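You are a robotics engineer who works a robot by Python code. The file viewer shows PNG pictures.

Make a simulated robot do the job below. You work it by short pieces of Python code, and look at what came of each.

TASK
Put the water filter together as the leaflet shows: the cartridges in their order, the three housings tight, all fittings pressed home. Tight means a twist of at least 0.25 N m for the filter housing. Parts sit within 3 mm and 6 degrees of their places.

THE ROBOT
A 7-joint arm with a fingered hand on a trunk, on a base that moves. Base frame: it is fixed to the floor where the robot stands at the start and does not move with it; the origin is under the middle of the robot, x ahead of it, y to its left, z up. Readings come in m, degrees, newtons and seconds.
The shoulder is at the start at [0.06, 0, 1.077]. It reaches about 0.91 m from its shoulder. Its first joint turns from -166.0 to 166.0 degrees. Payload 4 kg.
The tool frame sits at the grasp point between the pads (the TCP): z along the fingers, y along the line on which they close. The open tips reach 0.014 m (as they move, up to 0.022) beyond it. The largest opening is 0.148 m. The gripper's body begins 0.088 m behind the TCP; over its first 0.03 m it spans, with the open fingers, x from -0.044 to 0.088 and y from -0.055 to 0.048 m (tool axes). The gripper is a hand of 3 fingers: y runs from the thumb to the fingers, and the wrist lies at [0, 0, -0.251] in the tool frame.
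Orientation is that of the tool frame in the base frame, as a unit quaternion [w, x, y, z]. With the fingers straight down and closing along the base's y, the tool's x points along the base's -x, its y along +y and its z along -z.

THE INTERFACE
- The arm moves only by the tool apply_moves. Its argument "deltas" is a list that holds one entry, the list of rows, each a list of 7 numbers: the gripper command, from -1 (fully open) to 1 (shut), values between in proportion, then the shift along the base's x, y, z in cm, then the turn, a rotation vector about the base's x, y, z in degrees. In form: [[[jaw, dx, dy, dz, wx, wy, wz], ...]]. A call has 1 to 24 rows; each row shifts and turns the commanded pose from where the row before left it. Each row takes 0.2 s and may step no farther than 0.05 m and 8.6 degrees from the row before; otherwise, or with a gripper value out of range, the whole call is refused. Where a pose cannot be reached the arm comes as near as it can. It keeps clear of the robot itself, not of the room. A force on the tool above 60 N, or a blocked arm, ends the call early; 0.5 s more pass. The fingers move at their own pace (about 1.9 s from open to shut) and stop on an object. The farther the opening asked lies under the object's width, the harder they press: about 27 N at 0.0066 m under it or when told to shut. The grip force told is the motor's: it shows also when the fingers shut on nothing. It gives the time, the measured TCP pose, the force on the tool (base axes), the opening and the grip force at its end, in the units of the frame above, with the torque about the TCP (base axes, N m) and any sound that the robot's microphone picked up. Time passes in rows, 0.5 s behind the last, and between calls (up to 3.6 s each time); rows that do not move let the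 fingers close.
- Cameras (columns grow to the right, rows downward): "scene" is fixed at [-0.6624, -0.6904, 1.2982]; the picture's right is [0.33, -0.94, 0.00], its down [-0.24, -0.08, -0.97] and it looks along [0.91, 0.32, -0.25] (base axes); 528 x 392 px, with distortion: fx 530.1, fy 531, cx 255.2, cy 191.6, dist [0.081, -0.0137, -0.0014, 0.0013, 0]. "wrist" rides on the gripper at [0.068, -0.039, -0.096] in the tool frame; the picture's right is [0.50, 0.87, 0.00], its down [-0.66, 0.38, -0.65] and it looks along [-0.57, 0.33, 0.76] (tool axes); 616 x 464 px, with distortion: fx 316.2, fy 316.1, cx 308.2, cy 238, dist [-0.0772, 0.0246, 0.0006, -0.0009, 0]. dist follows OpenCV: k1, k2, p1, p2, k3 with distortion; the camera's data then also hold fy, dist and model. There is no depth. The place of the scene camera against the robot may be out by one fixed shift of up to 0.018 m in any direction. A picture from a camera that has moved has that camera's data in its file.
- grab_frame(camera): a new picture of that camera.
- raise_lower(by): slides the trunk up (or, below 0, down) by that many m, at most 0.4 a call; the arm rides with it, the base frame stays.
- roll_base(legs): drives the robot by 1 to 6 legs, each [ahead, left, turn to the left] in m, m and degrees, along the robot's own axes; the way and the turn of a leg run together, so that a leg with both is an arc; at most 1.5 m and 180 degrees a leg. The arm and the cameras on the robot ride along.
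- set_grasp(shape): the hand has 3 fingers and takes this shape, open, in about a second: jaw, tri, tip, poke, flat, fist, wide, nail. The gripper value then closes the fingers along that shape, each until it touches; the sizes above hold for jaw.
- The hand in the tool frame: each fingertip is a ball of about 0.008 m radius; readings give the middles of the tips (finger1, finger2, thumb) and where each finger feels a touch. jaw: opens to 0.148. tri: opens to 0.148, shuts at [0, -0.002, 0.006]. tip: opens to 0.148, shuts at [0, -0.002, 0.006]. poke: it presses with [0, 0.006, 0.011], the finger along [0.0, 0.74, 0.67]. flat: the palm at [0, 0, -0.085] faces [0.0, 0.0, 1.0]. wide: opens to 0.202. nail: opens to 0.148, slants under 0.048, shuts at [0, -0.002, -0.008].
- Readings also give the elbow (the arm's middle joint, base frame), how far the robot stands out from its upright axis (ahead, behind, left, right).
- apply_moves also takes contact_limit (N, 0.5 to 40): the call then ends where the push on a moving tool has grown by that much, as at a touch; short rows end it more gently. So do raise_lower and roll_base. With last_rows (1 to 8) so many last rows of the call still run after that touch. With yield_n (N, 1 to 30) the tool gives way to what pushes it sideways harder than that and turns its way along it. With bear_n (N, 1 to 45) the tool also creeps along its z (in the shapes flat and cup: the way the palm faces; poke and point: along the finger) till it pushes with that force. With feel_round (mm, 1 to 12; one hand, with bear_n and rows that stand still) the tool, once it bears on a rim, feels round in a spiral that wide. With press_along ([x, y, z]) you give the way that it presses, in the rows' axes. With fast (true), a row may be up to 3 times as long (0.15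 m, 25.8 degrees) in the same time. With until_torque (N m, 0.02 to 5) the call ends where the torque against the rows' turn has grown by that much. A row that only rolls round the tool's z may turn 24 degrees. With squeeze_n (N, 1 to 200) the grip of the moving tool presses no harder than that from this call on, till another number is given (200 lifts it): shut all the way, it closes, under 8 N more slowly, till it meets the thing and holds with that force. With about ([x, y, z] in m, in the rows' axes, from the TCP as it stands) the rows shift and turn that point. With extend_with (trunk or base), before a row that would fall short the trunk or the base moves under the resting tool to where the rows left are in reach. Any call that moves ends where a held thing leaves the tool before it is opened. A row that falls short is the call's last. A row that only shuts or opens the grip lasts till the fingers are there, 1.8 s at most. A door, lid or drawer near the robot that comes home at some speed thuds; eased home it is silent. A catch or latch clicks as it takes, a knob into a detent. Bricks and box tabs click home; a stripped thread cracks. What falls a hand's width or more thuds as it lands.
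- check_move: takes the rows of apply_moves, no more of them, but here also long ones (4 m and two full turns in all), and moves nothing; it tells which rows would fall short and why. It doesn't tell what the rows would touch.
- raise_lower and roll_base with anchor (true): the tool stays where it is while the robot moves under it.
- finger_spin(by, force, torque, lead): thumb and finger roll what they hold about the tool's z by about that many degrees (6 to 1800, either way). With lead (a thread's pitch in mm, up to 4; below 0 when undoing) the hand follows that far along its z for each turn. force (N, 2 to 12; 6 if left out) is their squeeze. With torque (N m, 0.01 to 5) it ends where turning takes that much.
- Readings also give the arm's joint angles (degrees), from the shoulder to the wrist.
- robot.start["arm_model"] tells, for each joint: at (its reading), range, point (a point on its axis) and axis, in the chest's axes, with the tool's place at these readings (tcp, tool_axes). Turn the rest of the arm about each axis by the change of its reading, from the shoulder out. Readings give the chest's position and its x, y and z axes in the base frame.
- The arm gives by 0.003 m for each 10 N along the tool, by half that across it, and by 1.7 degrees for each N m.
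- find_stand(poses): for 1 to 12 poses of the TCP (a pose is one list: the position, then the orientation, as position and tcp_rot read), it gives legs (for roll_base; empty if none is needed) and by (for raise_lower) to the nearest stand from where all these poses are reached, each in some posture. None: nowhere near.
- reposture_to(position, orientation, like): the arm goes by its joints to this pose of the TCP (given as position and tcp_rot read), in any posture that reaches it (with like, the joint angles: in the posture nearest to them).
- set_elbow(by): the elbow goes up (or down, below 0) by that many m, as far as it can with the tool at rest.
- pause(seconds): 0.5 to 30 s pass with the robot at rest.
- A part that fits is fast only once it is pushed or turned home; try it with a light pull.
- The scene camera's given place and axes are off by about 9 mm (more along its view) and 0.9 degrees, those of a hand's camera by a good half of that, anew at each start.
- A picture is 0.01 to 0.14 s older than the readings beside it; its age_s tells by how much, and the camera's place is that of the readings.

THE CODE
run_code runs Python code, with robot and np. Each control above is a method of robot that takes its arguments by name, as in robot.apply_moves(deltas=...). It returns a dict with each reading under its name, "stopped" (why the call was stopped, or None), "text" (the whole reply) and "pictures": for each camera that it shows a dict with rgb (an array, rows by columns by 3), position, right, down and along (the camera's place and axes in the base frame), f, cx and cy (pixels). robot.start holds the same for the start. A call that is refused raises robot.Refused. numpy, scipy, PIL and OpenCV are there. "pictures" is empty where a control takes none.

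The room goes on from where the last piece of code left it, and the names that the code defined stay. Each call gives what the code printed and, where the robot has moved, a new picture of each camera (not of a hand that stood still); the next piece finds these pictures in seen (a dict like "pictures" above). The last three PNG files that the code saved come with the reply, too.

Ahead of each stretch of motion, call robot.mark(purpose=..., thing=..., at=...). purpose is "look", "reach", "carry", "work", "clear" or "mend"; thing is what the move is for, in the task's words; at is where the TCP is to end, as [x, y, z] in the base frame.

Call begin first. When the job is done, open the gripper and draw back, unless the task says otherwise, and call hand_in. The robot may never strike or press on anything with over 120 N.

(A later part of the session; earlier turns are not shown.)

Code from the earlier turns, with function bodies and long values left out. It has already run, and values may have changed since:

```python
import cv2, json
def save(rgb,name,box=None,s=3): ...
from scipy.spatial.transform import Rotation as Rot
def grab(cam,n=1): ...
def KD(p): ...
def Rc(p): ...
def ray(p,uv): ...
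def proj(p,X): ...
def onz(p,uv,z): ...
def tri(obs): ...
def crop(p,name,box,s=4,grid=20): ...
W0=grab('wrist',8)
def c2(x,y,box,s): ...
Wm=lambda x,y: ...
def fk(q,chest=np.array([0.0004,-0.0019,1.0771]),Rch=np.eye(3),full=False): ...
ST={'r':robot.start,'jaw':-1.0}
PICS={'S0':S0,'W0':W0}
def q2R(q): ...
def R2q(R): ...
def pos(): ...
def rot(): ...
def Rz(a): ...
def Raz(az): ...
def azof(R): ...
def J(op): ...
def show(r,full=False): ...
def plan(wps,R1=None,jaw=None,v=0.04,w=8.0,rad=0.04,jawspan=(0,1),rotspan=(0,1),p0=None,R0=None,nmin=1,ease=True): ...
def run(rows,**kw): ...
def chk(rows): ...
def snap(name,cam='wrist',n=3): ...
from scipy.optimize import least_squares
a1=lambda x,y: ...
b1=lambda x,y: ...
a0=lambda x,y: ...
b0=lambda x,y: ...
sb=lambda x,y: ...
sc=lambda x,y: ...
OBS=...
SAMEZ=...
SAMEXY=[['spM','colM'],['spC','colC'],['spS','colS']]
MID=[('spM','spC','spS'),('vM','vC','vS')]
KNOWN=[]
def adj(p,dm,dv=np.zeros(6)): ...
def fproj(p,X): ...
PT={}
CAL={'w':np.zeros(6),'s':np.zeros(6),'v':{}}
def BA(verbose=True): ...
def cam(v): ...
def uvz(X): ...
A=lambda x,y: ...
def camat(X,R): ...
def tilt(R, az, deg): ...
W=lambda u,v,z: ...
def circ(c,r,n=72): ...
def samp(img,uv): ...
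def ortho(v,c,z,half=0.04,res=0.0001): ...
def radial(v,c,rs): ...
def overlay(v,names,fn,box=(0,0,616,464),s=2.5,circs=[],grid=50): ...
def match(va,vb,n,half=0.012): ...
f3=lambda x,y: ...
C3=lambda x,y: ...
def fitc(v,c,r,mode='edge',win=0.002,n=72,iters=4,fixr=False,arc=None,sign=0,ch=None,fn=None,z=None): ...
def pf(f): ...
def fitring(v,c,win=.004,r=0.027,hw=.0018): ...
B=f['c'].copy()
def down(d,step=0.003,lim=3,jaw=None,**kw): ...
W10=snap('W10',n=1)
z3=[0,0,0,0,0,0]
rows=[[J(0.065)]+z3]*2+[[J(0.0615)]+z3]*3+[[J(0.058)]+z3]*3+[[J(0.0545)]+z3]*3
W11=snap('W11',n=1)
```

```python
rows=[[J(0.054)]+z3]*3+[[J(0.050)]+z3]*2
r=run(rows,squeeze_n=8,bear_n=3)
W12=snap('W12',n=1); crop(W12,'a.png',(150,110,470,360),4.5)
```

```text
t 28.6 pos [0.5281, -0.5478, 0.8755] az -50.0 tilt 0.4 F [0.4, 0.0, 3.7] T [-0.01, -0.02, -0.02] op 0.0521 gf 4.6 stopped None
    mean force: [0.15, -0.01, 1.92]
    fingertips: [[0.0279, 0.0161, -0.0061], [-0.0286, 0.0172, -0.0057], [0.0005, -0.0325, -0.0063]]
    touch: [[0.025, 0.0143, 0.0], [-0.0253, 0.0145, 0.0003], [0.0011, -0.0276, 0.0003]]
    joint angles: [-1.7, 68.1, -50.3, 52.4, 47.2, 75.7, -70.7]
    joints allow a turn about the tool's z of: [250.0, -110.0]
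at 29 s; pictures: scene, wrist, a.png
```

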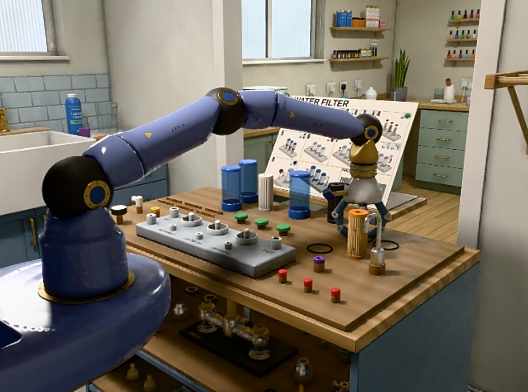

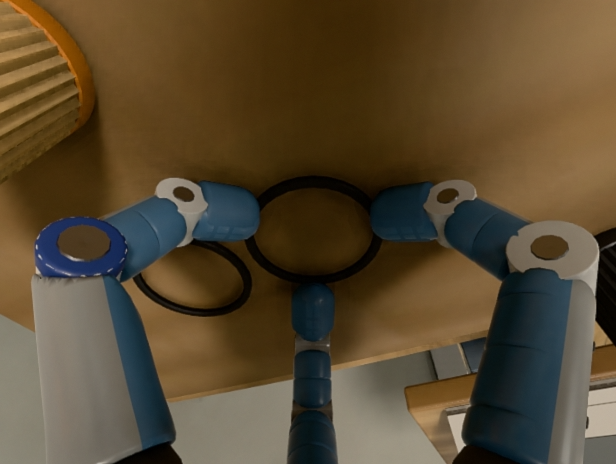

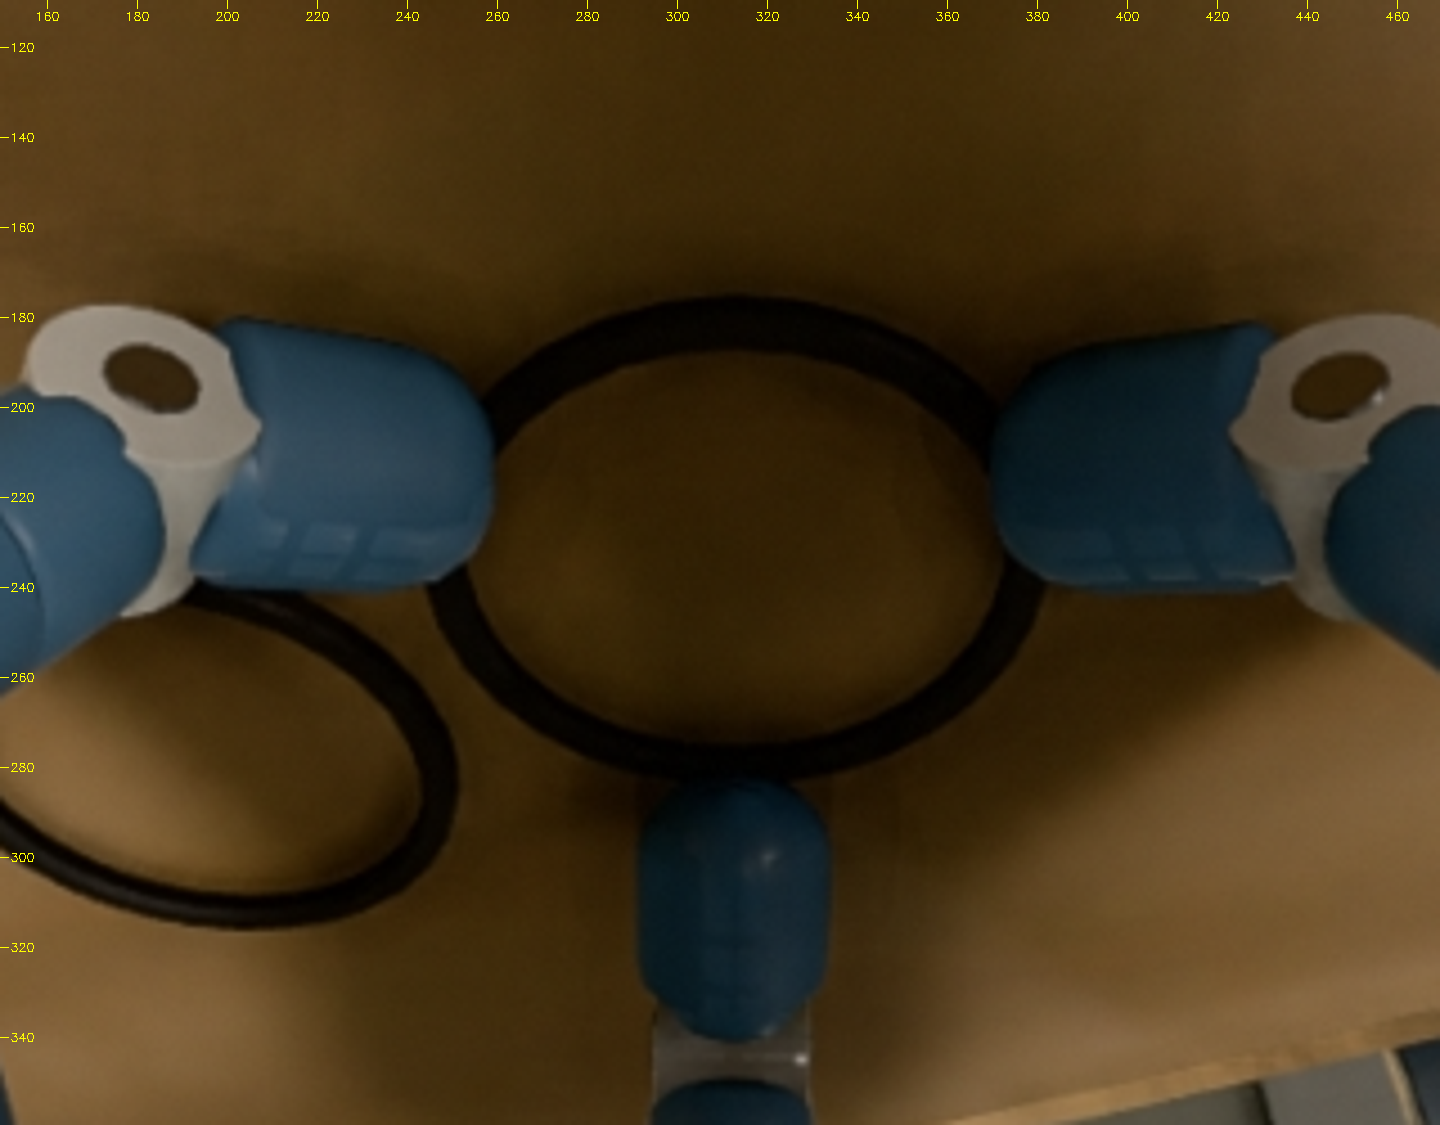

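```python
robot.mark(purpose='carry',thing='first O-ring',at=[0.430,-0.164,0.905])
r=run([[J(0.050),0,0,0.3,0,0,0],[J(0.050),0,0,0.6,0,0,0],[J(0.050),0,0,0.8,0,0,0],[J(0.050),0,0,0.8,0,0,0]])
W13=snap('W13',n=1); crop(W13,'a.png',(150,110,470,360),4.5)
```

```text
t 29.9 pos [0.5282, -0.5491, 0.8986] az -49.9 tilt 0.3 F [0.2, 0.3, 0.1] T [0.03, -0.02, 0.02] op 0.0521 gf 8.1 stopped None
    fingertips: [[0.0281, 0.0159, -0.0053], [-0.0278, 0.0158, -0.005], [0.0005, -0.0325, -0.0063]]
    touch: [[0.0265, 0.0134, 0.0024], [-0.0259, 0.0138, 0.0009], [-0.0001, -0.0293, 0.0024]]
    joint angles: [-1.4, 66.2, -50.6, 51.4, 46.1, 78.0, -70.2]
    joints allow a turn about the tool's z of: [250.0, -110.0]
at 30 s; pictures: scene, wrist, a.png
```

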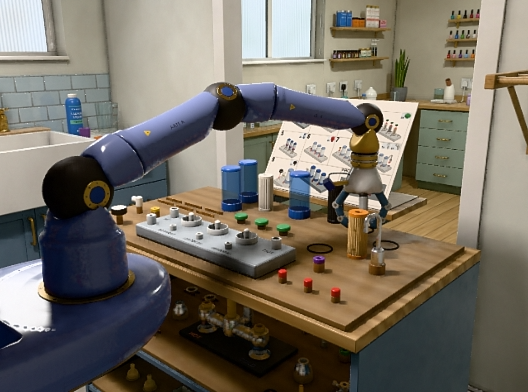

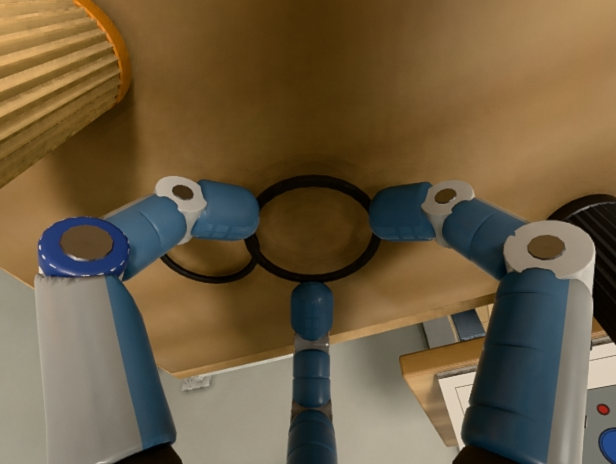

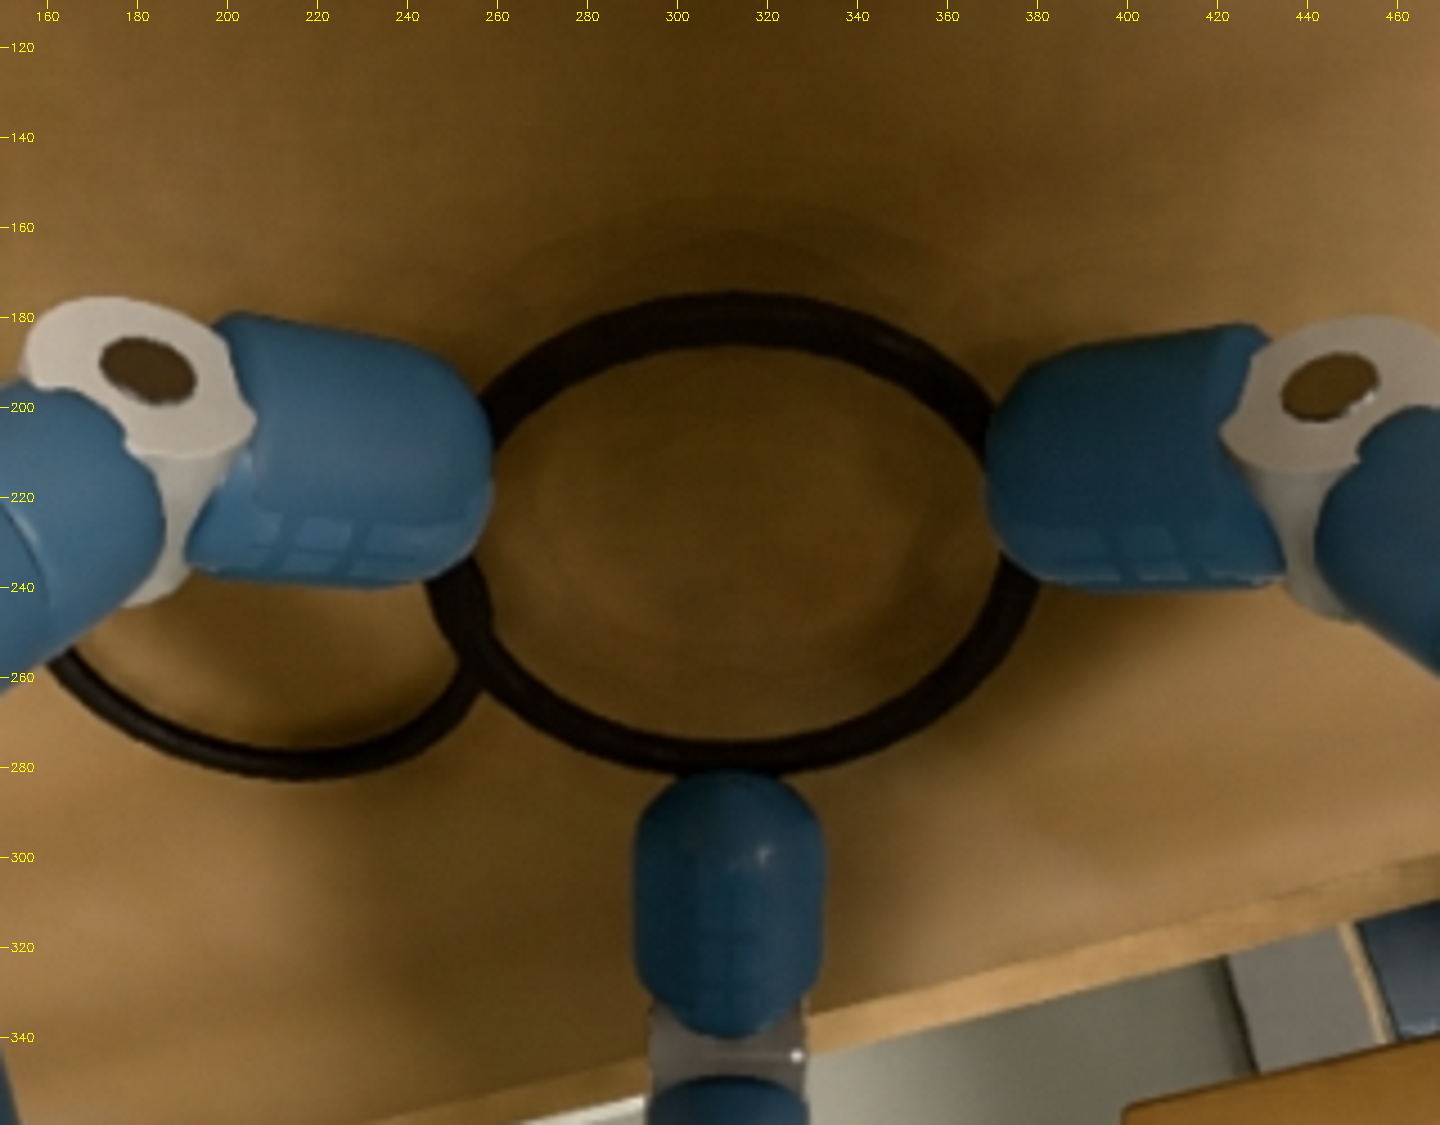

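```python
KNOWN.append(('ringA',2,0.8736,0.0007))
BA(False); print(CAL['w'][:3]*1000,np.degrees(CAL['w'][3:]),PT['colS'],PT['spS'])
T=PT['colS']; assert np.linalg.norm(T-[0.4305,-0.1638,0.9148])<0.005
p0=pos()
rows=plan([[p0[0]-.002,p0[1]+.02,0.955],[T[0]+.01,T[1]-.04,0.965],[T[0],T[1],0.948]],Raz(-24),v=0.045,rad=.05); print(len(rows),chk(rows))
r=run(rows); W14=snap('W14',n=3)
overlay('W14',list(PT),'a.png',circs=[(PT['colS'],0.025),(PT['colC'],0.025)])
```

```text
[-1.5929 -3.8134 -5.8541] [-0.4439 -0.2957 -0.42  ] [ 0.4305 -0.1645  0.9159] [ 0.4304 -0.1644  0.9283]
12 every row is in reach
t 32.6 pos [0.4308, -0.163, 0.9489] az -24.0 tilt 0.1 F [0.6, 0.6, 0.5] T [0.01, 0.01, -0.01] op 0.0521 gf 7.5 stopped None
    fingertips: [[0.0277, 0.0164, -0.0054], [-0.0278, 0.0158, -0.005], [0.0005, -0.0325, -0.0063]]
    touch: [[0.0258, 0.0128, 0.0021], [-0.0265, 0.013, 0.0031], [0.0013, -0.0281, 0.0019]]
    joint angles: [-73.5, 24.8, -64.5, 120.7, 28.7, 51.8, -67.0]
    joints allow a turn about the tool's z of: [270.0, -120.0]
at 33 s; pictures: scene, wrist, a.png
```

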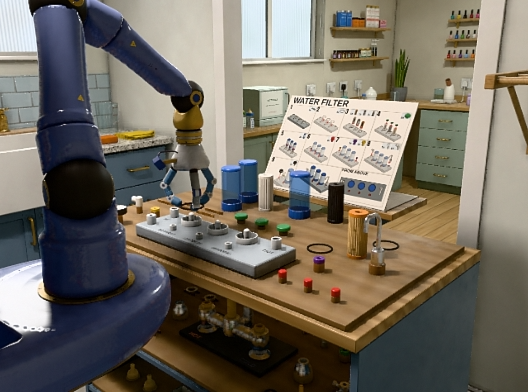

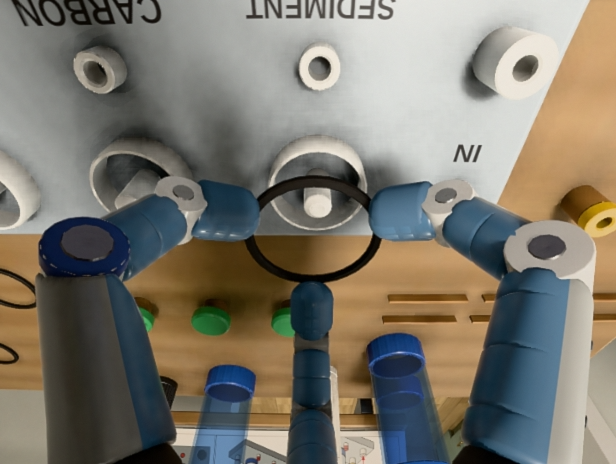

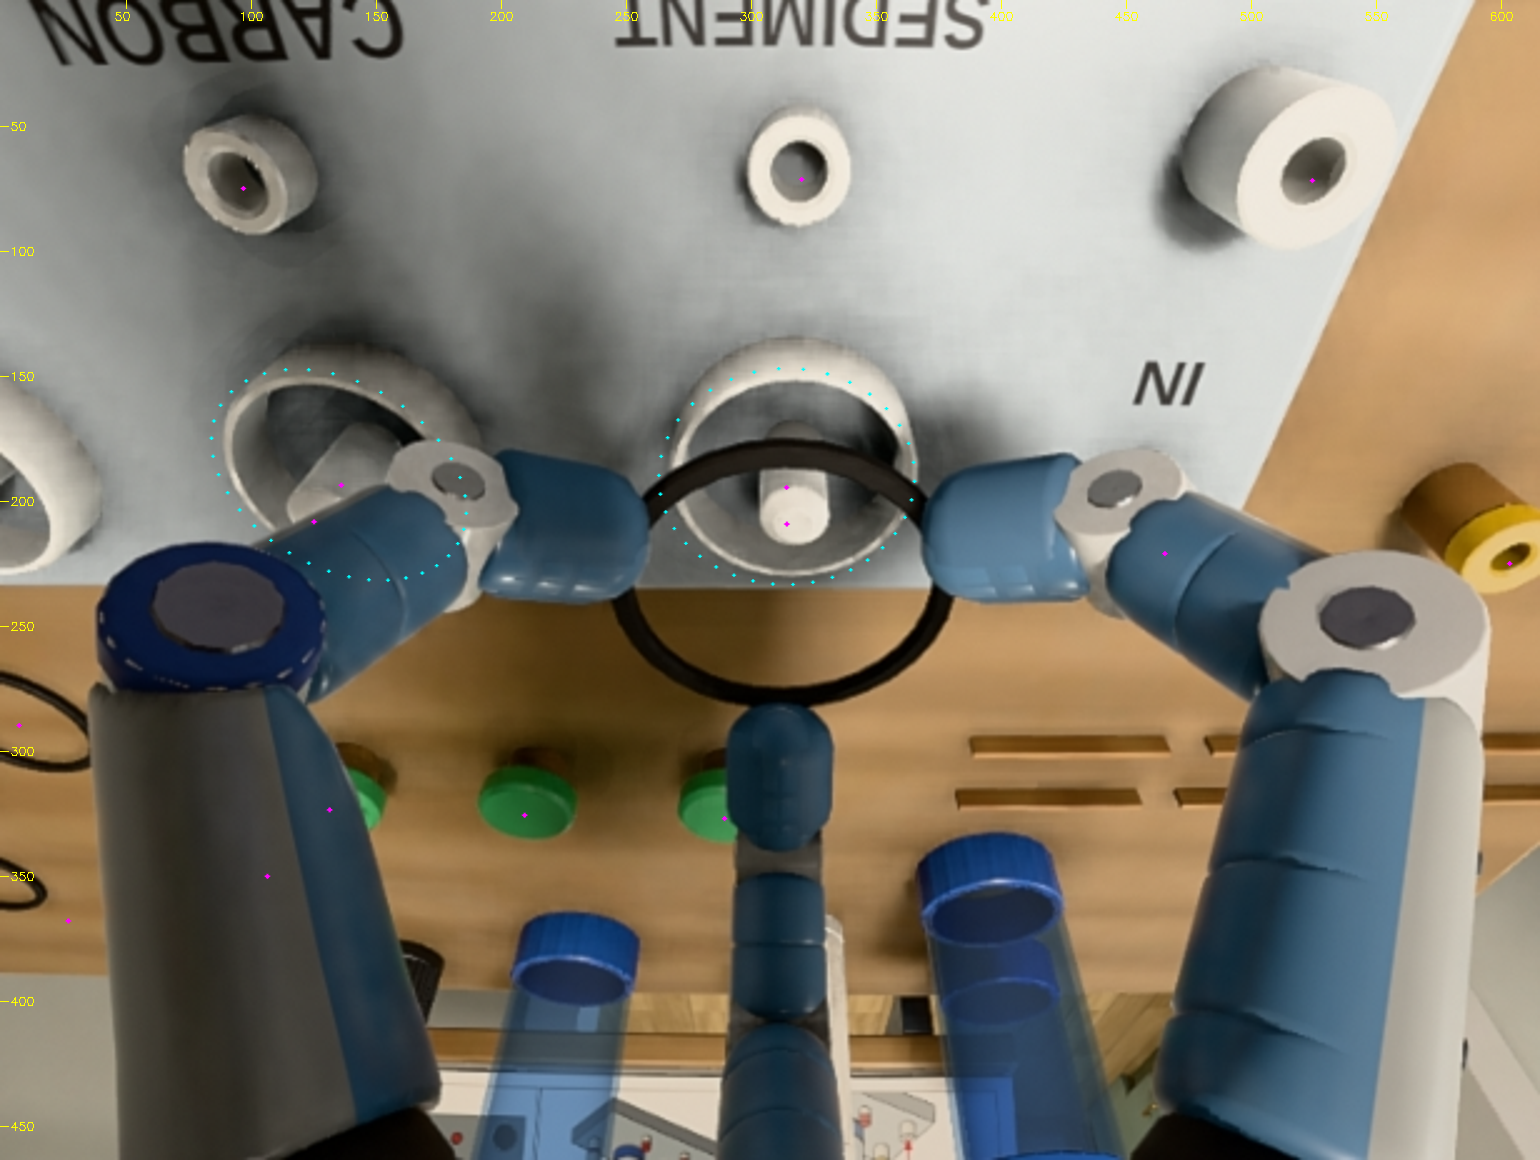

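```python
v='W14'
F={}
def fitp(v,n,uv,r,sign,win=.0015,**kw):
    c=onz(cam(v),uv,PT[n][2]) if uv is not None else PT[n]
    f=fitc(v,c,r,sign=sign,win=win,**kw); print(n,pf(f)); F[n]=f; return f
fitp(v,'vS',Wm(799,171),.004,1); fitp(v,'vC',Wm(236,183),.004,1); fitp(v,'GP',Wm(1314,171),.004,1)
fitp(v,'colS',Wm(794,485),.022,1,win=.002); fitp(v,'spS',Wm(794,514),.006,-1); fitp(v,'yellow',Wm(1511,557),.004,1)
fitp(v,'g2',Wm(528,808),.017,-1,ch=[-.5,1,-.5],arc=(-110,70))
fo=fitc(v,F['colS']['c'],.024,sign=-1,win=.001,arc=(-110,60)); print('outer',pf(fo))
f=fitring(v,pos()+[0,0,-.002],win=.003); print('ring',pf(f),f['w'],(f['c']-pos())@rot())
overlay(v,[F[n]['c'] for n in F],'a.png',(220,20,580,300),4.2,circs=[(F[n]['c'],F[n]['r']) for n in F]+[(f['c'],f['r'])])
for k,p in PICS.items():
    if k[0]=='W': print(k,((p['position']-p['tcp'])@p['Rt']-[.068,-.039,-.096])*1000,np.round(np.degrees(Rot.from_matrix((p['Rt'].T@Rc(p))@(W0['Rt'].T@Rc(W0)).T).as_rotvec()),2))
```

```text
vS c [ 0.3795 -0.1405  0.9126] r 4.40 n 72 rms 0.05 uv [319.1  68.4]
vC c [ 0.3434 -0.2226  0.9126] r 4.44 n 60 rms 0.11 uv [94.6 72.5]
GP c [ 0.4061 -0.0704  0.9225] r 4.44 n 72 rms 0.06 uv [524.9  68.2]
colS c [ 0.4304 -0.163   0.9159] r 21.89 n 61 rms 0.12 uv [316.9 193.2]
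spS c [ 0.4295 -0.1625  0.9283] r 6.43 n 66 rms 0.12 uv [317.4 206.1]
yellow c [ 0.5312 -0.0104  0.8976] r 4.32 n 71 rms 0.19 uv [603.8 222.5]
g2 c [ 0.5303 -0.3052  0.8938] r 16.24 n 26 rms 0.31 uv [209.5 324.8]
outer c [ 0.4296 -0.1626  0.9159] r 24.00 n 28 rms 0.12 uv [316.9 191.8]
ring c [ 0.4305 -0.1656  0.9469] r 26.56 n 38 rms 0.15 uv [312.  236.5] 0.005228190550058687 [-0.0019 -0.0018  0.002 ]
W0 [ 0.6093 -1.      0.5626] [0. 0. 0.]
W1 [-1.4807  0.7088 -1.0915] [-0.01 -0.06 -0.08]
W2 [ 0.2999 -2.0305  0.968 ] [-0.06 -0.36 -0.08]
W3 [-0.1056 -1.5343  0.1197] [ 0.04 -0.08 -0.1 ]
W4 [-1.3682  0.8677  0.6238] [ 0.02 -0.02 -0.05]
W5 [-0.2279 -0.6866  1.7302] [ 0.06 -0.18 -0.02]
W6 [-1.3099 -0.6195  0.4162] [-0.02 -0.08 -0.07]
W7 [-0.5457 -0.4357 -1.4353] [ 0.2  -0.23 -0.1 ]
W8 [-1.7492 -0.4498  1.5699] [ 0.18 -0.13 -0.06]
W9 [-0.9145  0.4427  1.5923] [ 0.12 -0.17 -0.19]
W10 [-0.201   0.5354  0.4642] [ 0.11 -0.07 -0.07]
W11 [ 0.3183  1.47   -0.2146] [ 0.1  -0.2  -0.04]
W12 [-1.2584  1.2096  0.0177] [ 0.25 -0.16 -0.11]
W13 [-0.3091 -0.4281 -0.3636] [ 0.06 -0.11  0.02]
W14 [-0.5998 -2.0012  0.4117] [ 0.06 -0.03 -0.03]
at 33 s; pictures: a.png
```

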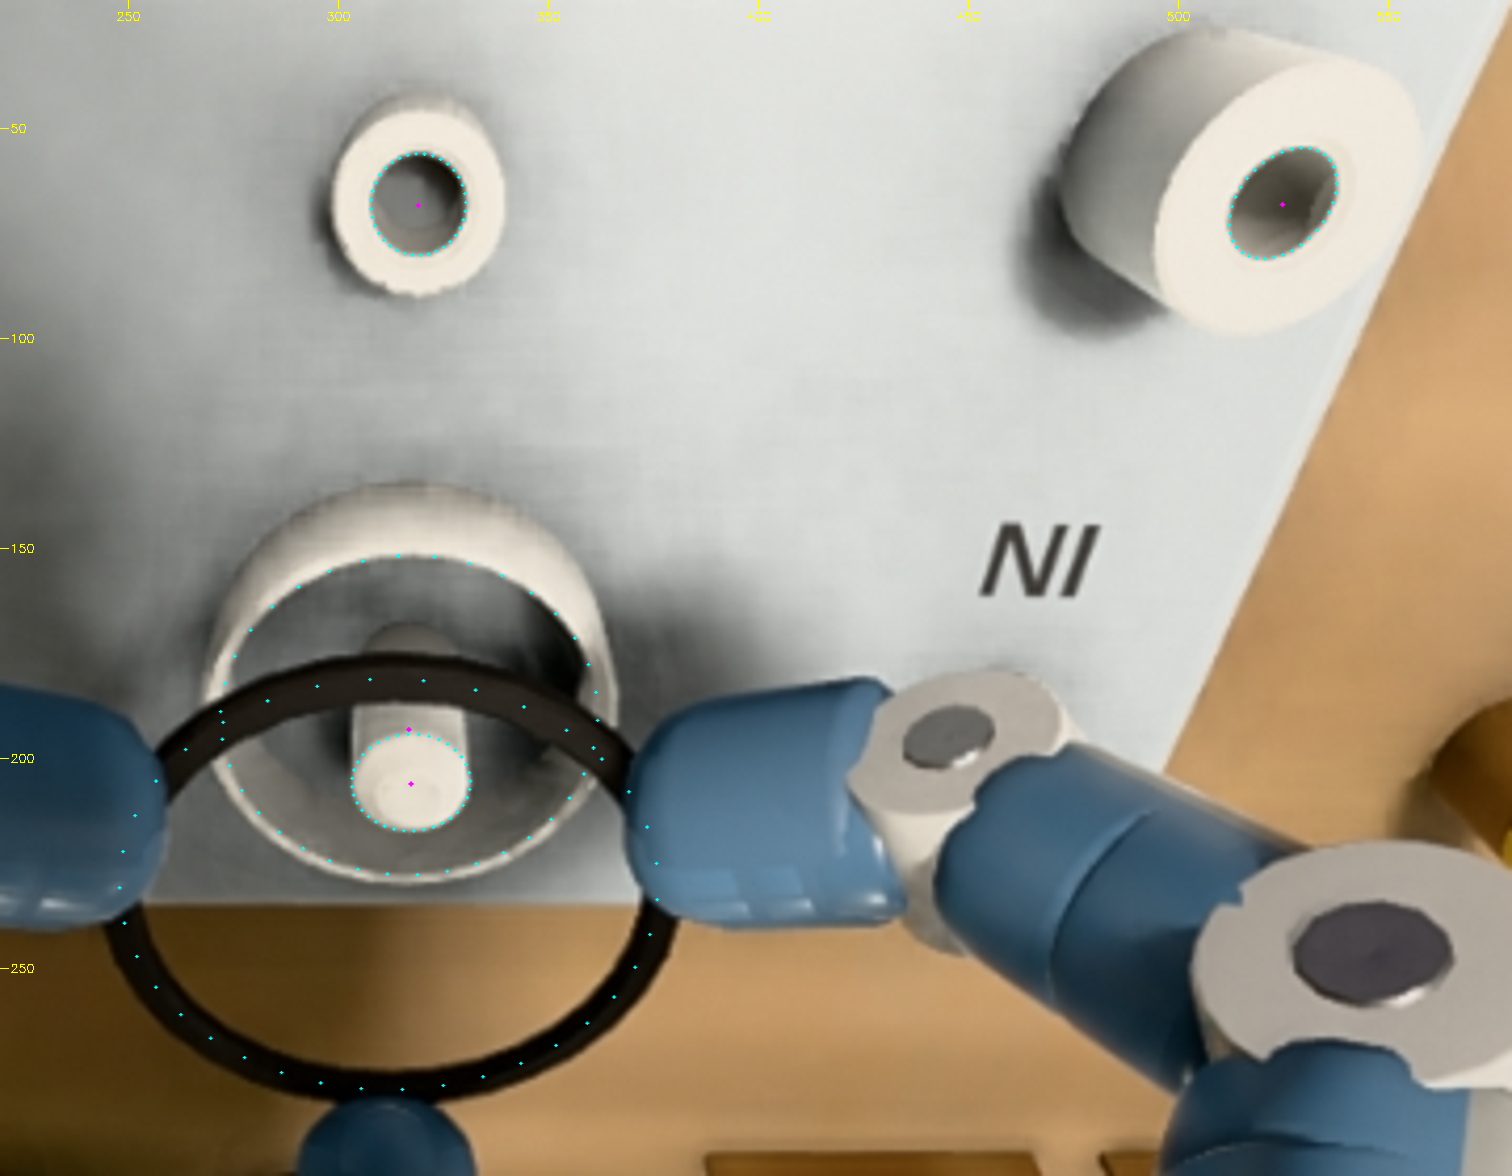

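```python
C0=np.array([0.0675,-0.0393,-0.0957])
def fuse(p):
    if 'raw' in p or p['f']>400: return p
    p['raw']=np.array(p['position']); p['position']=0.5*(p['raw']+p['tcp']+p['Rt']@C0); return p
for k,p in PICS.items():
    if k[0]=='W': fuse(p)
def snap(name,cam='wrist',n=2):
    p=grab(cam,n); p['tcp']=pos(); p['Rt']=rot(); p['r']={k:v for k,v in ST['r'].items() if k!='pictures'}; PICS[name]=fuse(p); return p
def tcpf(v): p=PICS[v]; return p['position']-p['Rt']@C0
def torus(v,c,r=0.027,wr=0.002,free='c',win=5,tiltfree=False):
    p=cam(v); g=p['f32'].mean(2); x=np.r_[c,r,0,0]; t=np.linspace(0,2*np.pi,90,endpoint=False)
    def cl(x,t): 
        d=np.c_[np.cos(t),np.sin(t),0*t]; d[:,2]=d[:,0]*x[4]+d[:,1]*x[5]; return x[:3]+x[3]*d/np.linalg.norm(d,axis=1)[:,None]
    idx={'c':[0,1,2],'r':[0,1,3],'xy':[0,1]}[free]+([4,5] if tiltfree else [])
    for it in range(4):
        X=cl(x,t); uv=fproj(p,X); tg=fproj(p,cl(x,t+.01))-uv; tg/=np.linalg.norm(tg,axis=1)[:,None]; nr=np.c_[tg[:,1],-tg[:,0]]
        hw=wr*p['f']/((X-p['position'])@p['along']); w=max(win*.6**it,2); s=np.linspace(-w,w,41)
        Sx=lambda o:samp(g,uv[:,None]+nr[:,None]*(s[None,:]+o[:,None])[...,None])
        e1=Sx(hw+1)-Sx(hw-1); e2=Sx(-hw-1)-Sx(-hw+1); scr=np.sqrt(np.clip(e1,0,None))+np.sqrt(np.clip(e2,0,None)); k=scr.argmax(1); i=np.arange(len(t))
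        ok=(k>0)&(k<40)&(e1[i,k]>8)&(e2[i,k]>8)&(Sx(0*hw)[i,k]<60)&(uv.min(1)>4)&(uv[:,0]<g.shape[1]-4)&(uv[:,1]<g.shape[0]-4)
        m=uv+nr*s[k][:,None]
        def f(y):
            xx=x.copy();xx[idx]=y; return ((fproj(p,cl(xx,t))-m)*nr).sum(1)[ok]
        so=least_squares(f,x[idx],loss='cauchy',f_scale=.4,x_scale=.001); x[idx]=so.x
    return dict(c=x[:3],r=x[3],uv=fproj(p,x[:3]),n=int(ok.sum()),rms=float(np.median(np.abs(f(so.x)))),tilt=np.degrees(x[4:]))
for n in ['vS','vC','GP','colS','spS','yellow']: OBS.setdefault('W14',{})[n]=F[n]['uv']
OBS['W14'].pop('spS')
for v,n in [('W4','ringB'),('W4','ringA'),('W6','ringB2'),('W1','ringA'),('W1','ringB'),('W6','ringC'),('W12','ringC')]:
    f=torus(v,PT[n],free='r'); print(v,n,pf(f))
    if n!='ringC': OBS.setdefault(v,{})[n]=f['uv']
for v in ['W7','W10']:
    f=torus(v,PT['ringB2'],free='r'); print(v,pf(f)); OBS[v]={'ringB2':f['uv']}
SAMEZ[5]=['ringA','ringB','ringC','ringB2']
BA()
for v in ['W12','W13','W14']:
    f=torus(v,tcpf(v)+[0,0,-.002]); print(v,pf(f),(f['c']-tcpf(v))@PICS[v]['Rt'])
```

```text
W4 ringB c [ 0.5517 -0.4695  0.8735] r 26.98 n 77 rms 0.10 uv [261.9 176.7]
W4 ringA c [ 0.4363 -0.4724  0.8735] r 27.16 n 44 rms 0.10 uv [56.9 19.2]
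numpy/_core/fromnumeric.py:3860: RuntimeWarning: Mean of empty slice.
  return _methods._mean(a, axis=axis, dtype=dtype,
numpy/_core/_methods.py:144: RuntimeWarning: invalid value encountered in scalar divide
  ret = ret.dtype.type(ret / rcount)
W6 ringB2 c [ 0.5175 -0.5347  0.9   ] r 27.00 n 0 rms nan uv [313.5 200.4]
W1 ringA c [ 0.436  -0.4729  0.8735] r 26.90 n 90 rms 0.10 uv [174.6 216.5]
W1 ringB c [ 0.5508 -0.4705  0.8735] r 26.94 n 90 rms 0.10 uv [168.  270.8]
W6 ringC c [ 0.5033 -0.6094  0.8735] r 27.13 n 53 rms 0.09 uv [203.2 245.2]
W12 ringC c [ 0.5029 -0.6093  0.8735] r 27.09 n 64 rms 0.10 uv [191.3 279.3]
W7 c [ 0.5175 -0.5347  0.9   ] r 27.00 n 0 rms nan uv [314.9 220.5]
W10 c [ 0.5441 -0.4619  0.9   ] r 105.68 n 2 rms 0.00 uv [567.8 124.2]
w [-1.7753 -4.9439 -4.7404] [-0.5468 -0.2358 -0.4771] sd [1.2433 1.0447 0.9703] [0.1298 0.136  0.1154]
s [-2.47    4.7098  5.9951] [-0.1528  0.8527  0.3613]
W0 [ 0.1 -0.   0.2] [-0.07 -0.05 -0.02]
W1 [ 0.2 -0.1  0.2] [-0.05 -0.05  0.05]
W3 [-0.5  0.2 -0.1] [0.09 0.05 0.03]
W4 [0.  0.5 0.7] [-0.03  0.    0.04]
W6 [1.2 0.3 0.2] [ 0.01 -0.08  0.05]
W14 [ 0.2 -0.5  0.4] [ 0.   -0.07 -0.09]
W7 [ 0.2  1.4 -0.5] [0.09 0.   0.04]
W10 [ -1.8 -81.9 -37.6] [-0.07  0.1  -0.03]
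W0 rms 0.18 {}
W1 rms 0.15 {}
S0 rms 0.18 {}
W3 rms 0.10 {}
W4 rms 0.06 {}
W6 rms 0.08 {}
W14 rms 0.05 {}
W7 rms 0.08 {}
W10 rms 0.07 {}
GP [ 0.407  -0.0707  0.9217] [1.3 1.5 1.1]
IN [ 0.4708 -0.0986  0.9218] [1.6 1.6 1.1]
OUT [ 0.3383 -0.3995  0.9218] [1.2 1.  1.1]
black [ 0.6427 -0.4679  0.9713] [1.4 1.1 1. ]
colC [ 0.3951 -0.2453  0.914 ] [1.1 1.1 1.1]
colM [ 0.3587 -0.3273  0.9141] [1.1 1.  1. ]
colS [ 0.4319 -0.1634  0.9141] [1.2 1.3 1. ]
g1 [ 0.5596 -0.2422  0.8932] [1.5 1.2 1.1]
g2 [ 0.5314 -0.3056  0.8932] [1.5 1.1 1.1]
g3 [ 0.5028 -0.3693  0.8932] [1.4 1.  1.1]
gauge [0.4604 0.0511 0.9149] [2.2 2.3 1.6]
h1 [ 0.6685 -0.174   0.99  ] [3.1 1.6 1.2]
h2 [ 0.7588 -0.1912  0.99  ] [3.6 1.7 1.2]
h3 [ 0.6554 -0.3704  0.99  ] [2.  1.2 1.2]
orange [ 0.4168 -0.5539  0.9712] [3.4 1.1 1. ]
purple [ 0.3179 -0.4939  0.8984] [1.1 0.9 1.2]
r1 [ 0.2439 -0.4393  0.894 ] [1.  1.  1.1]
r2 [ 0.2194 -0.4936  0.894 ] [0.9 1.  1.2]
r3 [ 0.1948 -0.5486  0.894 ] [1.1 1.  1.2]
ringA [ 0.4369 -0.472   0.8739] [1.1 0.9 0.7]
ringB [ 0.5515 -0.4689  0.8738] [1.2 0.9 0.7]
ringB2 [ 0.5302 -0.5474  0.8741] [1.3 1.2 0.7]
ringC [ 0.5003 -0.6077  0.8739] [2.9 1.1 0.7]
spC [ 0.3952 -0.2453  0.9266] [1.1 1.1 1. ]
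spM [ 0.3587 -0.3272  0.9266] [1.1 1.  1. ]
spS [ 0.4317 -0.1634  0.9266] [1.2 1.3 1. ]
vC [ 0.3444 -0.2225  0.9119] [1.1 1.2 1. ]
vM [ 0.3083 -0.3045  0.9118] [1.  1.1 1. ]
vS [ 0.3805 -0.1406  0.9119] [1.2 1.3 1. ]
white [ 0.6878 -0.2682  0.9712] [1.8 1.4 1. ]
yellow [ 0.5318 -0.011   0.8973] [2.3 2.1 1.7]
W12 c [ 0.5296 -0.5503  0.8721] r 27.00 n 60 rms 0.10 uv [312.9 237.1] [-0.0023  0.0003  0.0036]
W13 c [ 0.5288 -0.5515  0.8947] r 27.00 n 65 rms 0.29 uv [311.9 236. ] [-0.0026  0.0002  0.0043]
W14 c [ 0.4325 -0.166   0.9447] r 27.00 n 66 rms 0.30 uv [312.4 236.4] [-0.0033  0.0004  0.0042]
at 33 s; pictures: none, as the robot has not moved
```

```python
PT['ringB2']=np.array([0.530,-0.548,0.8738]); CAL['v']={}
for v in ['W6','W7','W10']:
    f=torus(v,PT['ringB2'],free='r'); print(v,pf(f)); OBS[v]={'ringB2':f['uv']}
for v in ['W6','W12']:
    f=torus(v,[0.503,-0.6093,0.8738],free='r'); print(v,pf(f)); OBS.setdefault(v,{})['ringC']=f['uv']
f=torus('W12',[0.5296,-0.5503,0.8738],free='r'); print(pf(f))
M0=np.mean([PICS[k]['Rt'].T@Rc(PICS[k]) for k in PICS if k[0]=='W'],0); u_,_,vt_=np.linalg.svd(M0); M0=u_@vt_
HE=[]  # (vector in the camera frame, place in the tool frame, sigma)
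for v in ['W12','W13','W14']:
    f=torus(v,tcpf(v)+[0,0,-.003]); c=cam(v); HE.append(((f['c']-c['position'])@Rc(c),np.array([0,0,.003]),np.array([.0005,.0005,.002]))); print(HE[-1][0])
PRE=['W0','W1']; CAL['g']=np.zeros(6)
def BA(verbose=True,only=None):
    names=sorted({n for o in OBS.values() for n in o}); views=[v for v in OBS if v[0]=='W']
    for n in names:
        if n not in PT: PT[n]=tri([(cam(v),OBS[v][n]) for v in OBS if n in OBS[v]])[0]
    P0=np.array([PT[n] for n in names])
    x0=np.r_[CAL['w'],CAL['s'],CAL['g'],np.concatenate([CAL['v'].get(v,np.zeros(6)) for v in views]),P0.ravel()]
    ix={n:i for i,n in enumerate(names)}; nv=len(views); R0={v:Rc(PICS[v]) for v in OBS}
    def mk(v,dm,dv):
        p=PICS[v];R=R0[v];o=p['position']+R@dm[:3]+dv[:3];R=cv2.Rodrigues(dv[3:])[0]@R@cv2.Rodrigues(dm[3:])[0]
        return dict(position=o,right=R[:,0],down=R[:,1],along=R[:,2],dist=p['dist'],f=p['f'],fy=p['fy'],cx=p['cx'],cy=p['cy'])
    II={v:[ix[n] for n in o] for v,o in OBS.items()}; UU={v:np.array(list(o.values())) for v,o in OBS.items()}
    def res(x,det=False):
        w,s,g,Vv,P=x[:6],x[6:12],x[12:18],x[18:18+6*nv].reshape(-1,6),x[18+6*nv:].reshape(-1,3); out=[];D={}
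        for v,o in OBS.items():
            if not o: continue
            c=mk(v,w,Vv[views.index(v)]) if v[0]=='W' else mk(v,s,np.zeros(6))
            e=fproj(c,P[II[v]])-UU[v]; out.append(e.ravel()/0.3); D[v]=dict(zip(o,e))
        Vn=Vv.copy()
        for v in PRE: Vn[views.index(v)]-=g
        out+= [w/np.r_[[.003]*3,[.006]*3],s/np.r_[[.01]*3,[.011]*3],g/np.r_[.0015,.0015,.001,.001,.001,.002],(Vn/np.r_[[.0005]*3,[.0015]*3]).ravel()]
        Rm=M0@cv2.Rodrigues(w[3:])[0]
        for vec,loc,sg in HE: out.append((C0+M0@w[:3]+Rm@vec-loc)/sg)
        for gq in SAMEZ:
            gq=[ix[n] for n in gq if n in ix]
            if len(gq)>1: out.append((P[gq[1:],2]-P[gq[0],2])/.0002)
        for gq in SAMEXY:
            if all(n in ix for n in gq): out.append((P[ix[gq[0]],:2]-P[ix[gq[1]],:2])/.0002)
        for a,b,c in MID: out.append((P[ix[a]]+P[ix[c]]-2*P[ix[b]])/.0002)
        for n,i,val,sg in KNOWN: out.append([(P[ix[n],i]-val)/sg])
        out.append((P[:,2]-P0[:,2])/0.05)
        return D if det else np.concatenate(out)
    sol=least_squares(res,x0,loss='soft_l1',f_scale=2.,x_scale=.001,ftol=1e-6); x=sol.x
    CAL['w'],CAL['s'],CAL['g']=x[:6],x[6:12],x[12:18]
    for i,v in enumerate(views): CAL['v'][v]=x[18+6*i:24+6*i]
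    sd=np.sqrt(np.diag(np.linalg.inv(sol.jac.T@sol.jac))); P=x[18+6*nv:].reshape(-1,3)
    for n in names: PT[n]=P[ix[n]]
    mv=np.linalg.norm(P-P0,axis=1); print('BA cost %.1f, largest change %s %.1f mm'%(sol.cost,names[mv.argmax()],mv.max()*1000),'w',np.round(x[:3]*1000,1),np.round(np.degrees(x[3:6]),2))
    for v,d in res(x,True).items():
        bad={n:np.round(e,1).tolist() for n,e in d.items() if np.abs(e).max()>.8}
        if bad or (v[0]=='W' and np.abs(CAL['v'][v][:3]-(CAL['g'][:3] if v in PRE else 0)).max()>.0012) or verbose: print(v,bad,np.round(CAL['v'].get(v,np.zeros(6))[:3]*1000,1),np.round(np.degrees(CAL['v'].get(v,np.zeros(6))[3:]),2))
    for n in (names if verbose else (only or [])): print(n,PT[n],np.round(sd[18+6*nv:].reshape(-1,3)[ix[n]]*1000,1),'uvz',uvz(PT[n]))
BA()
f=torus('W14',tcpf('W14')+[0,0,-.003]); print(pf(f),(f['c']-tcpf('W14'))@rot())
```

```text
W6 c [ 0.5289 -0.5473  0.8738] r 26.68 n 89 rms 0.10 uv [314.4 199.8]
W7 c [ 0.5287 -0.5478  0.8738] r 26.65 n 90 rms 0.19 uv [314.5 216.1]
W10 c [ 0.5281 -0.5469  0.8738] r 26.71 n 86 rms 0.10 uv [314.1 223. ]
W6 c [ 0.503  -0.6079  0.8738] r 26.80 n 53 rms 0.10 uv [203.2 245.2]
W12 c [ 0.5025 -0.6073  0.8738] r 26.67 n 64 rms 0.10 uv [191.3 279.3]
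c [ 0.5286 -0.5491  0.8738] r 26.52 n 62 rms 0.10 uv [312.9 237.1]
[ 0.002  -0.0004  0.1324]
[ 0.0016 -0.0009  0.133 ]
[ 0.0018 -0.0007  0.1335]
BA cost 32.5, largest change gauge 3.3 mm w [-1.1 -5.6 -7.3] [-0.5  -0.18 -0.39]
W0 {} [0.  0.8 0.7] [-0.03 -0.04  0.06]
W1 {} [0.3 0.7 0.5] [-0.04 -0.03  0.1 ]
S0 {} [0. 0. 0.] [0. 0. 0.]
W3 {} [0.2 0.3 0.3] [ 0.04 -0.05  0.03]
W4 {} [-0.  -0.3 -0.2] [-0.02  0.02  0.01]
W6 {} [-0.2 -0.1 -0.1] [ 0.    0.02 -0.02]
W14 {} [-0.  -0.3  0.2] [ 0.   -0.02 -0.04]
W7 {} [-0.1  0.4 -0.2] [0.03 0.01 0.01]
W10 {} [ 0.2 -0.1  0.1] [-0.01 -0.01  0.  ]
W12 {} [ 0. -0.  0.] [-0. -0.  0.]
GP [ 0.4053 -0.0683  0.9223] [0.7 0.8 1. ] uvz [0.1003 0.3986 0.9223]
IN [ 0.4693 -0.0964  0.9223] [1.2 1.  1. ] uvz [0.1003 0.4685 0.9223]
OUT [ 0.3363 -0.3984  0.9223] [0.9 0.7 1. ] uvz [-0.2297  0.4681  0.9223]
black [ 0.6421 -0.4672  0.9715] [1.1 0.6 0.8] uvz [-0.1697  0.7757  0.9715]
colC [ 0.3933 -0.2437  0.9146] [0.7 0.6 0.9] uvz [-0.0651  0.458   0.9146]
colM [ 0.3567 -0.326   0.9147] [0.7 0.6 0.9] uvz [-0.1552  0.4577  0.9147]
colS [ 0.4302 -0.1615  0.9147] [0.7 0.6 0.9] uvz [0.025  0.4588 0.9147]
g1 [ 0.5582 -0.2404  0.8933] [1.1 0.7 0.9] uvz [0.0041 0.6077 0.8933]
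g2 [ 0.53   -0.304   0.8932] [1.2 0.6 0.9] uvz [-0.0654  0.6075  0.8932]
g3 [ 0.5013 -0.3679  0.8933] [1.1 0.6 0.9] uvz [-0.1355  0.6069  0.8933]
gauge [0.4589 0.054  0.9155] [1.8 1.8 1.4] uvz [0.2338 0.3986 0.9155]
h1 [ 0.668  -0.1719  0.9902] [3.  1.2 1.1] uvz [0.111  0.6808 0.9902]
h2 [ 0.7582 -0.1893  0.9902] [3.5 1.3 1.1] uvz [0.1313 0.7703 0.9902]
h3 [ 0.6548 -0.3692  0.9902] [1.8 0.8 1.1] uvz [-0.0749  0.7479  0.9902]
orange [ 0.4161 -0.5533  0.9714] [3.3 1.  0.9] uvz [-0.3394  0.6034  0.9714]
purple [ 0.3158 -0.493   0.8987] [1.  0.8 1.1] uvz [-0.3245  0.4873  0.8987]
r1 [ 0.2416 -0.4383  0.8944] [0.8 0.8 1. ] uvz [-0.3043  0.3974  0.8944]
r2 [ 0.2171 -0.4928  0.8944] [0.9 0.9 1. ] uvz [-0.3641  0.3968  0.8944]
r3 [ 0.1927 -0.5479  0.8944] [1.1 1.  1. ] uvz [-0.4243  0.3967  0.8944]
ringA [ 0.4354 -0.4709  0.8732] [0.6 0.6 0.6] uvz [-0.2563  0.5879  0.8732]
ringB [ 0.5507 -0.468   0.8732] [0.6 0.6 0.7] uvz [-0.2072  0.6924  0.8732]
ringB2 [ 0.5286 -0.546   0.8732] [0.5 0.5 0.7] uvz [-0.2876  0.7035  0.8732]
ringC [ 0.5023 -0.6074  0.8732] [0.5 0.8 0.7] uvz [-0.3544  0.704   0.8732]
spC [ 0.3933 -0.2437  0.9272] [0.6 0.5 0.9] uvz [-0.0651  0.4581  0.9272]
spM [ 0.3567 -0.3259  0.9272] [0.7 0.6 0.9] uvz [-0.1551  0.4576  0.9272]
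spS [ 0.43   -0.1615  0.9272] [0.7 0.6 0.9] uvz [0.0249 0.4587 0.9272]
vC [ 0.3424 -0.2208  0.9125] [0.6 0.6 0.8] uvz [-0.0646  0.4022  0.9125]
vM [ 0.3061 -0.3031  0.9125] [0.6 0.7 0.8] uvz [-0.1545  0.4021  0.9125]
vS [ 0.3786 -0.1386  0.9125] [0.6 0.6 0.8] uvz [0.0252 0.4024 0.9125]
white [ 0.6872 -0.2664  0.9714] [1.5 0.8 0.8] uvz [0.0322 0.7363 0.9714]
yellow [ 0.531  -0.0079  0.8975] [2.  1.6 1.6] uvz [0.2061 0.4895 0.8975]
c [ 0.4306 -0.164   0.9457] r 27.00 n 66 rms 0.29 uv [312.5 236.4] [-0.0006  0.0001  0.0031]
at 33 s; pictures: none, as the robot has not moved
```

```python
def rel(d,R1=None,**kw): return plan([pos()+np.array(d)],R1,**kw)
d=PT['colS']-f['c']; print(d)
r=run([[ST['jaw'],d[0]*60,d[1]*60,-1.0,0,0,0],[ST['jaw'],d[0]*40,d[1]*40,-1.0,0,0,0]]+[[ST['jaw'],0,0,-0.4,0,0,0]]*7,contact_limit=3)
W15=snap('W15',n=1); crop(W15,'a.png',(150,110,470,360),4.5)
```

```text
[-0.0004  0.0025 -0.031 ]
t 34.8 pos [0.4309, -0.1604, 0.9169] az -24.0 tilt 0.3 F [-0.6, 0.4, -0.1] T [-0.01, -0.02, -0.01] op 0.052 gf 6.7 stopped stopped in row 7: the force on the tool changed by as much as was asked; the commanded pose now lies on the row's line, as far along as the tool got
    fingertips: [[0.0277, 0.0164, -0.0054], [-0.0278, 0.0158, -0.005], [0.0005, -0.0325, -0.0063]]
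    touch: [[0.0265, 0.0119, 0.002], [-0.0259, 0.0135, 0.0036], [0.0015, -0.0278, 0.001]]
    joint angles: [-68.9, 28.0, -59.0, 122.5, 33.3, 47.5, -70.3]
    joints allow a turn about the tool's z of: [270.0, -120.0]
    stopped in row 7: the force on the tool changed by as much as was asked; the commanded pose now lies on the row's line, as far along as the tool got
at 35 s; pictures: scene, wrist, a.png
```

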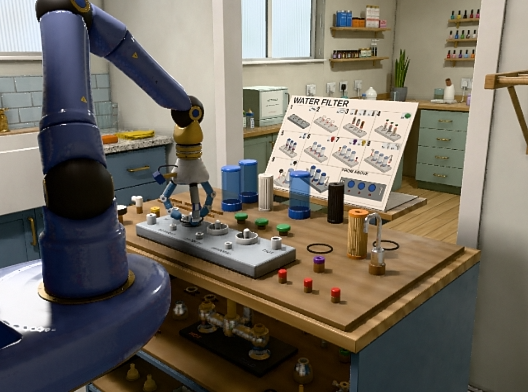

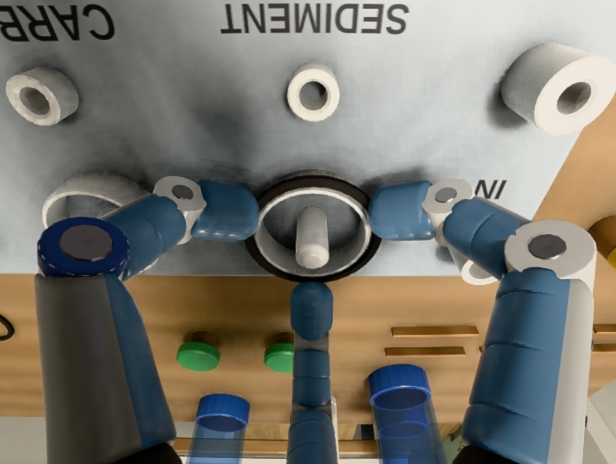

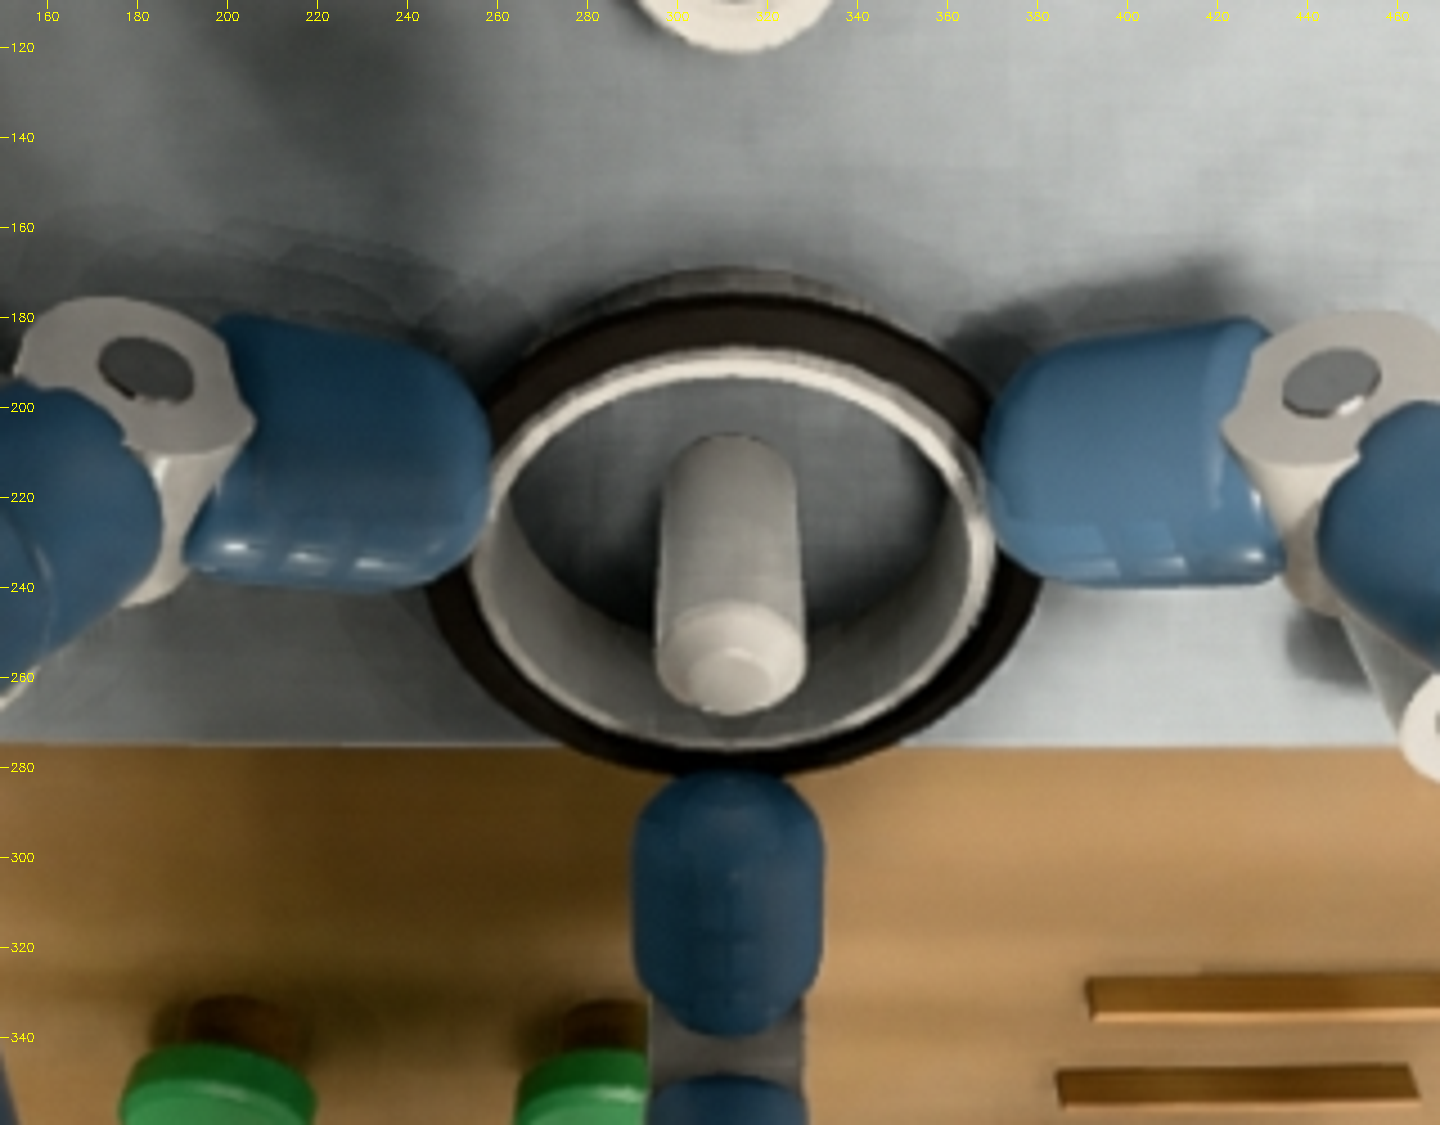

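```python
r=down(0.014,0.002,5)
W16=snap('W16',n=1); crop(W16,'a.png',(150,110,470,360),4.5)
```

```text
t 37.0 pos [0.4311, -0.1605, 0.9074] az -24.0 tilt 0.3 F [0.6, -0.2, 1.0] T [0.02, -0.1, 0.0] op 0.0512 gf 5.3 stopped stopped in row 7: the force on the tool changed by as much as was asked; the commanded pose now lies on the row's line, as far along as the tool got
    fingertips: [[0.0277, 0.0146, -0.0059], [-0.0276, 0.0145, -0.0063], [0.0002, -0.0329, -0.0062]]
    touch: [[0.026, 0.0122, 0.0018], [-0.0256, 0.0115, 0.0021], [0.0008, -0.0289, 0.0008]]
    joint angles: [-67.3, 29.0, -57.1, 123.0, 34.8, 45.9, -71.5]
    joints allow a turn about the tool's z of: [270.0, -190.0]
    stopped in row 7: the force on the tool changed by as much as was asked; the commanded pose now lies on the row's line, as far along as the tool got
at 37 s; pictures: scene, wrist, a.png
```

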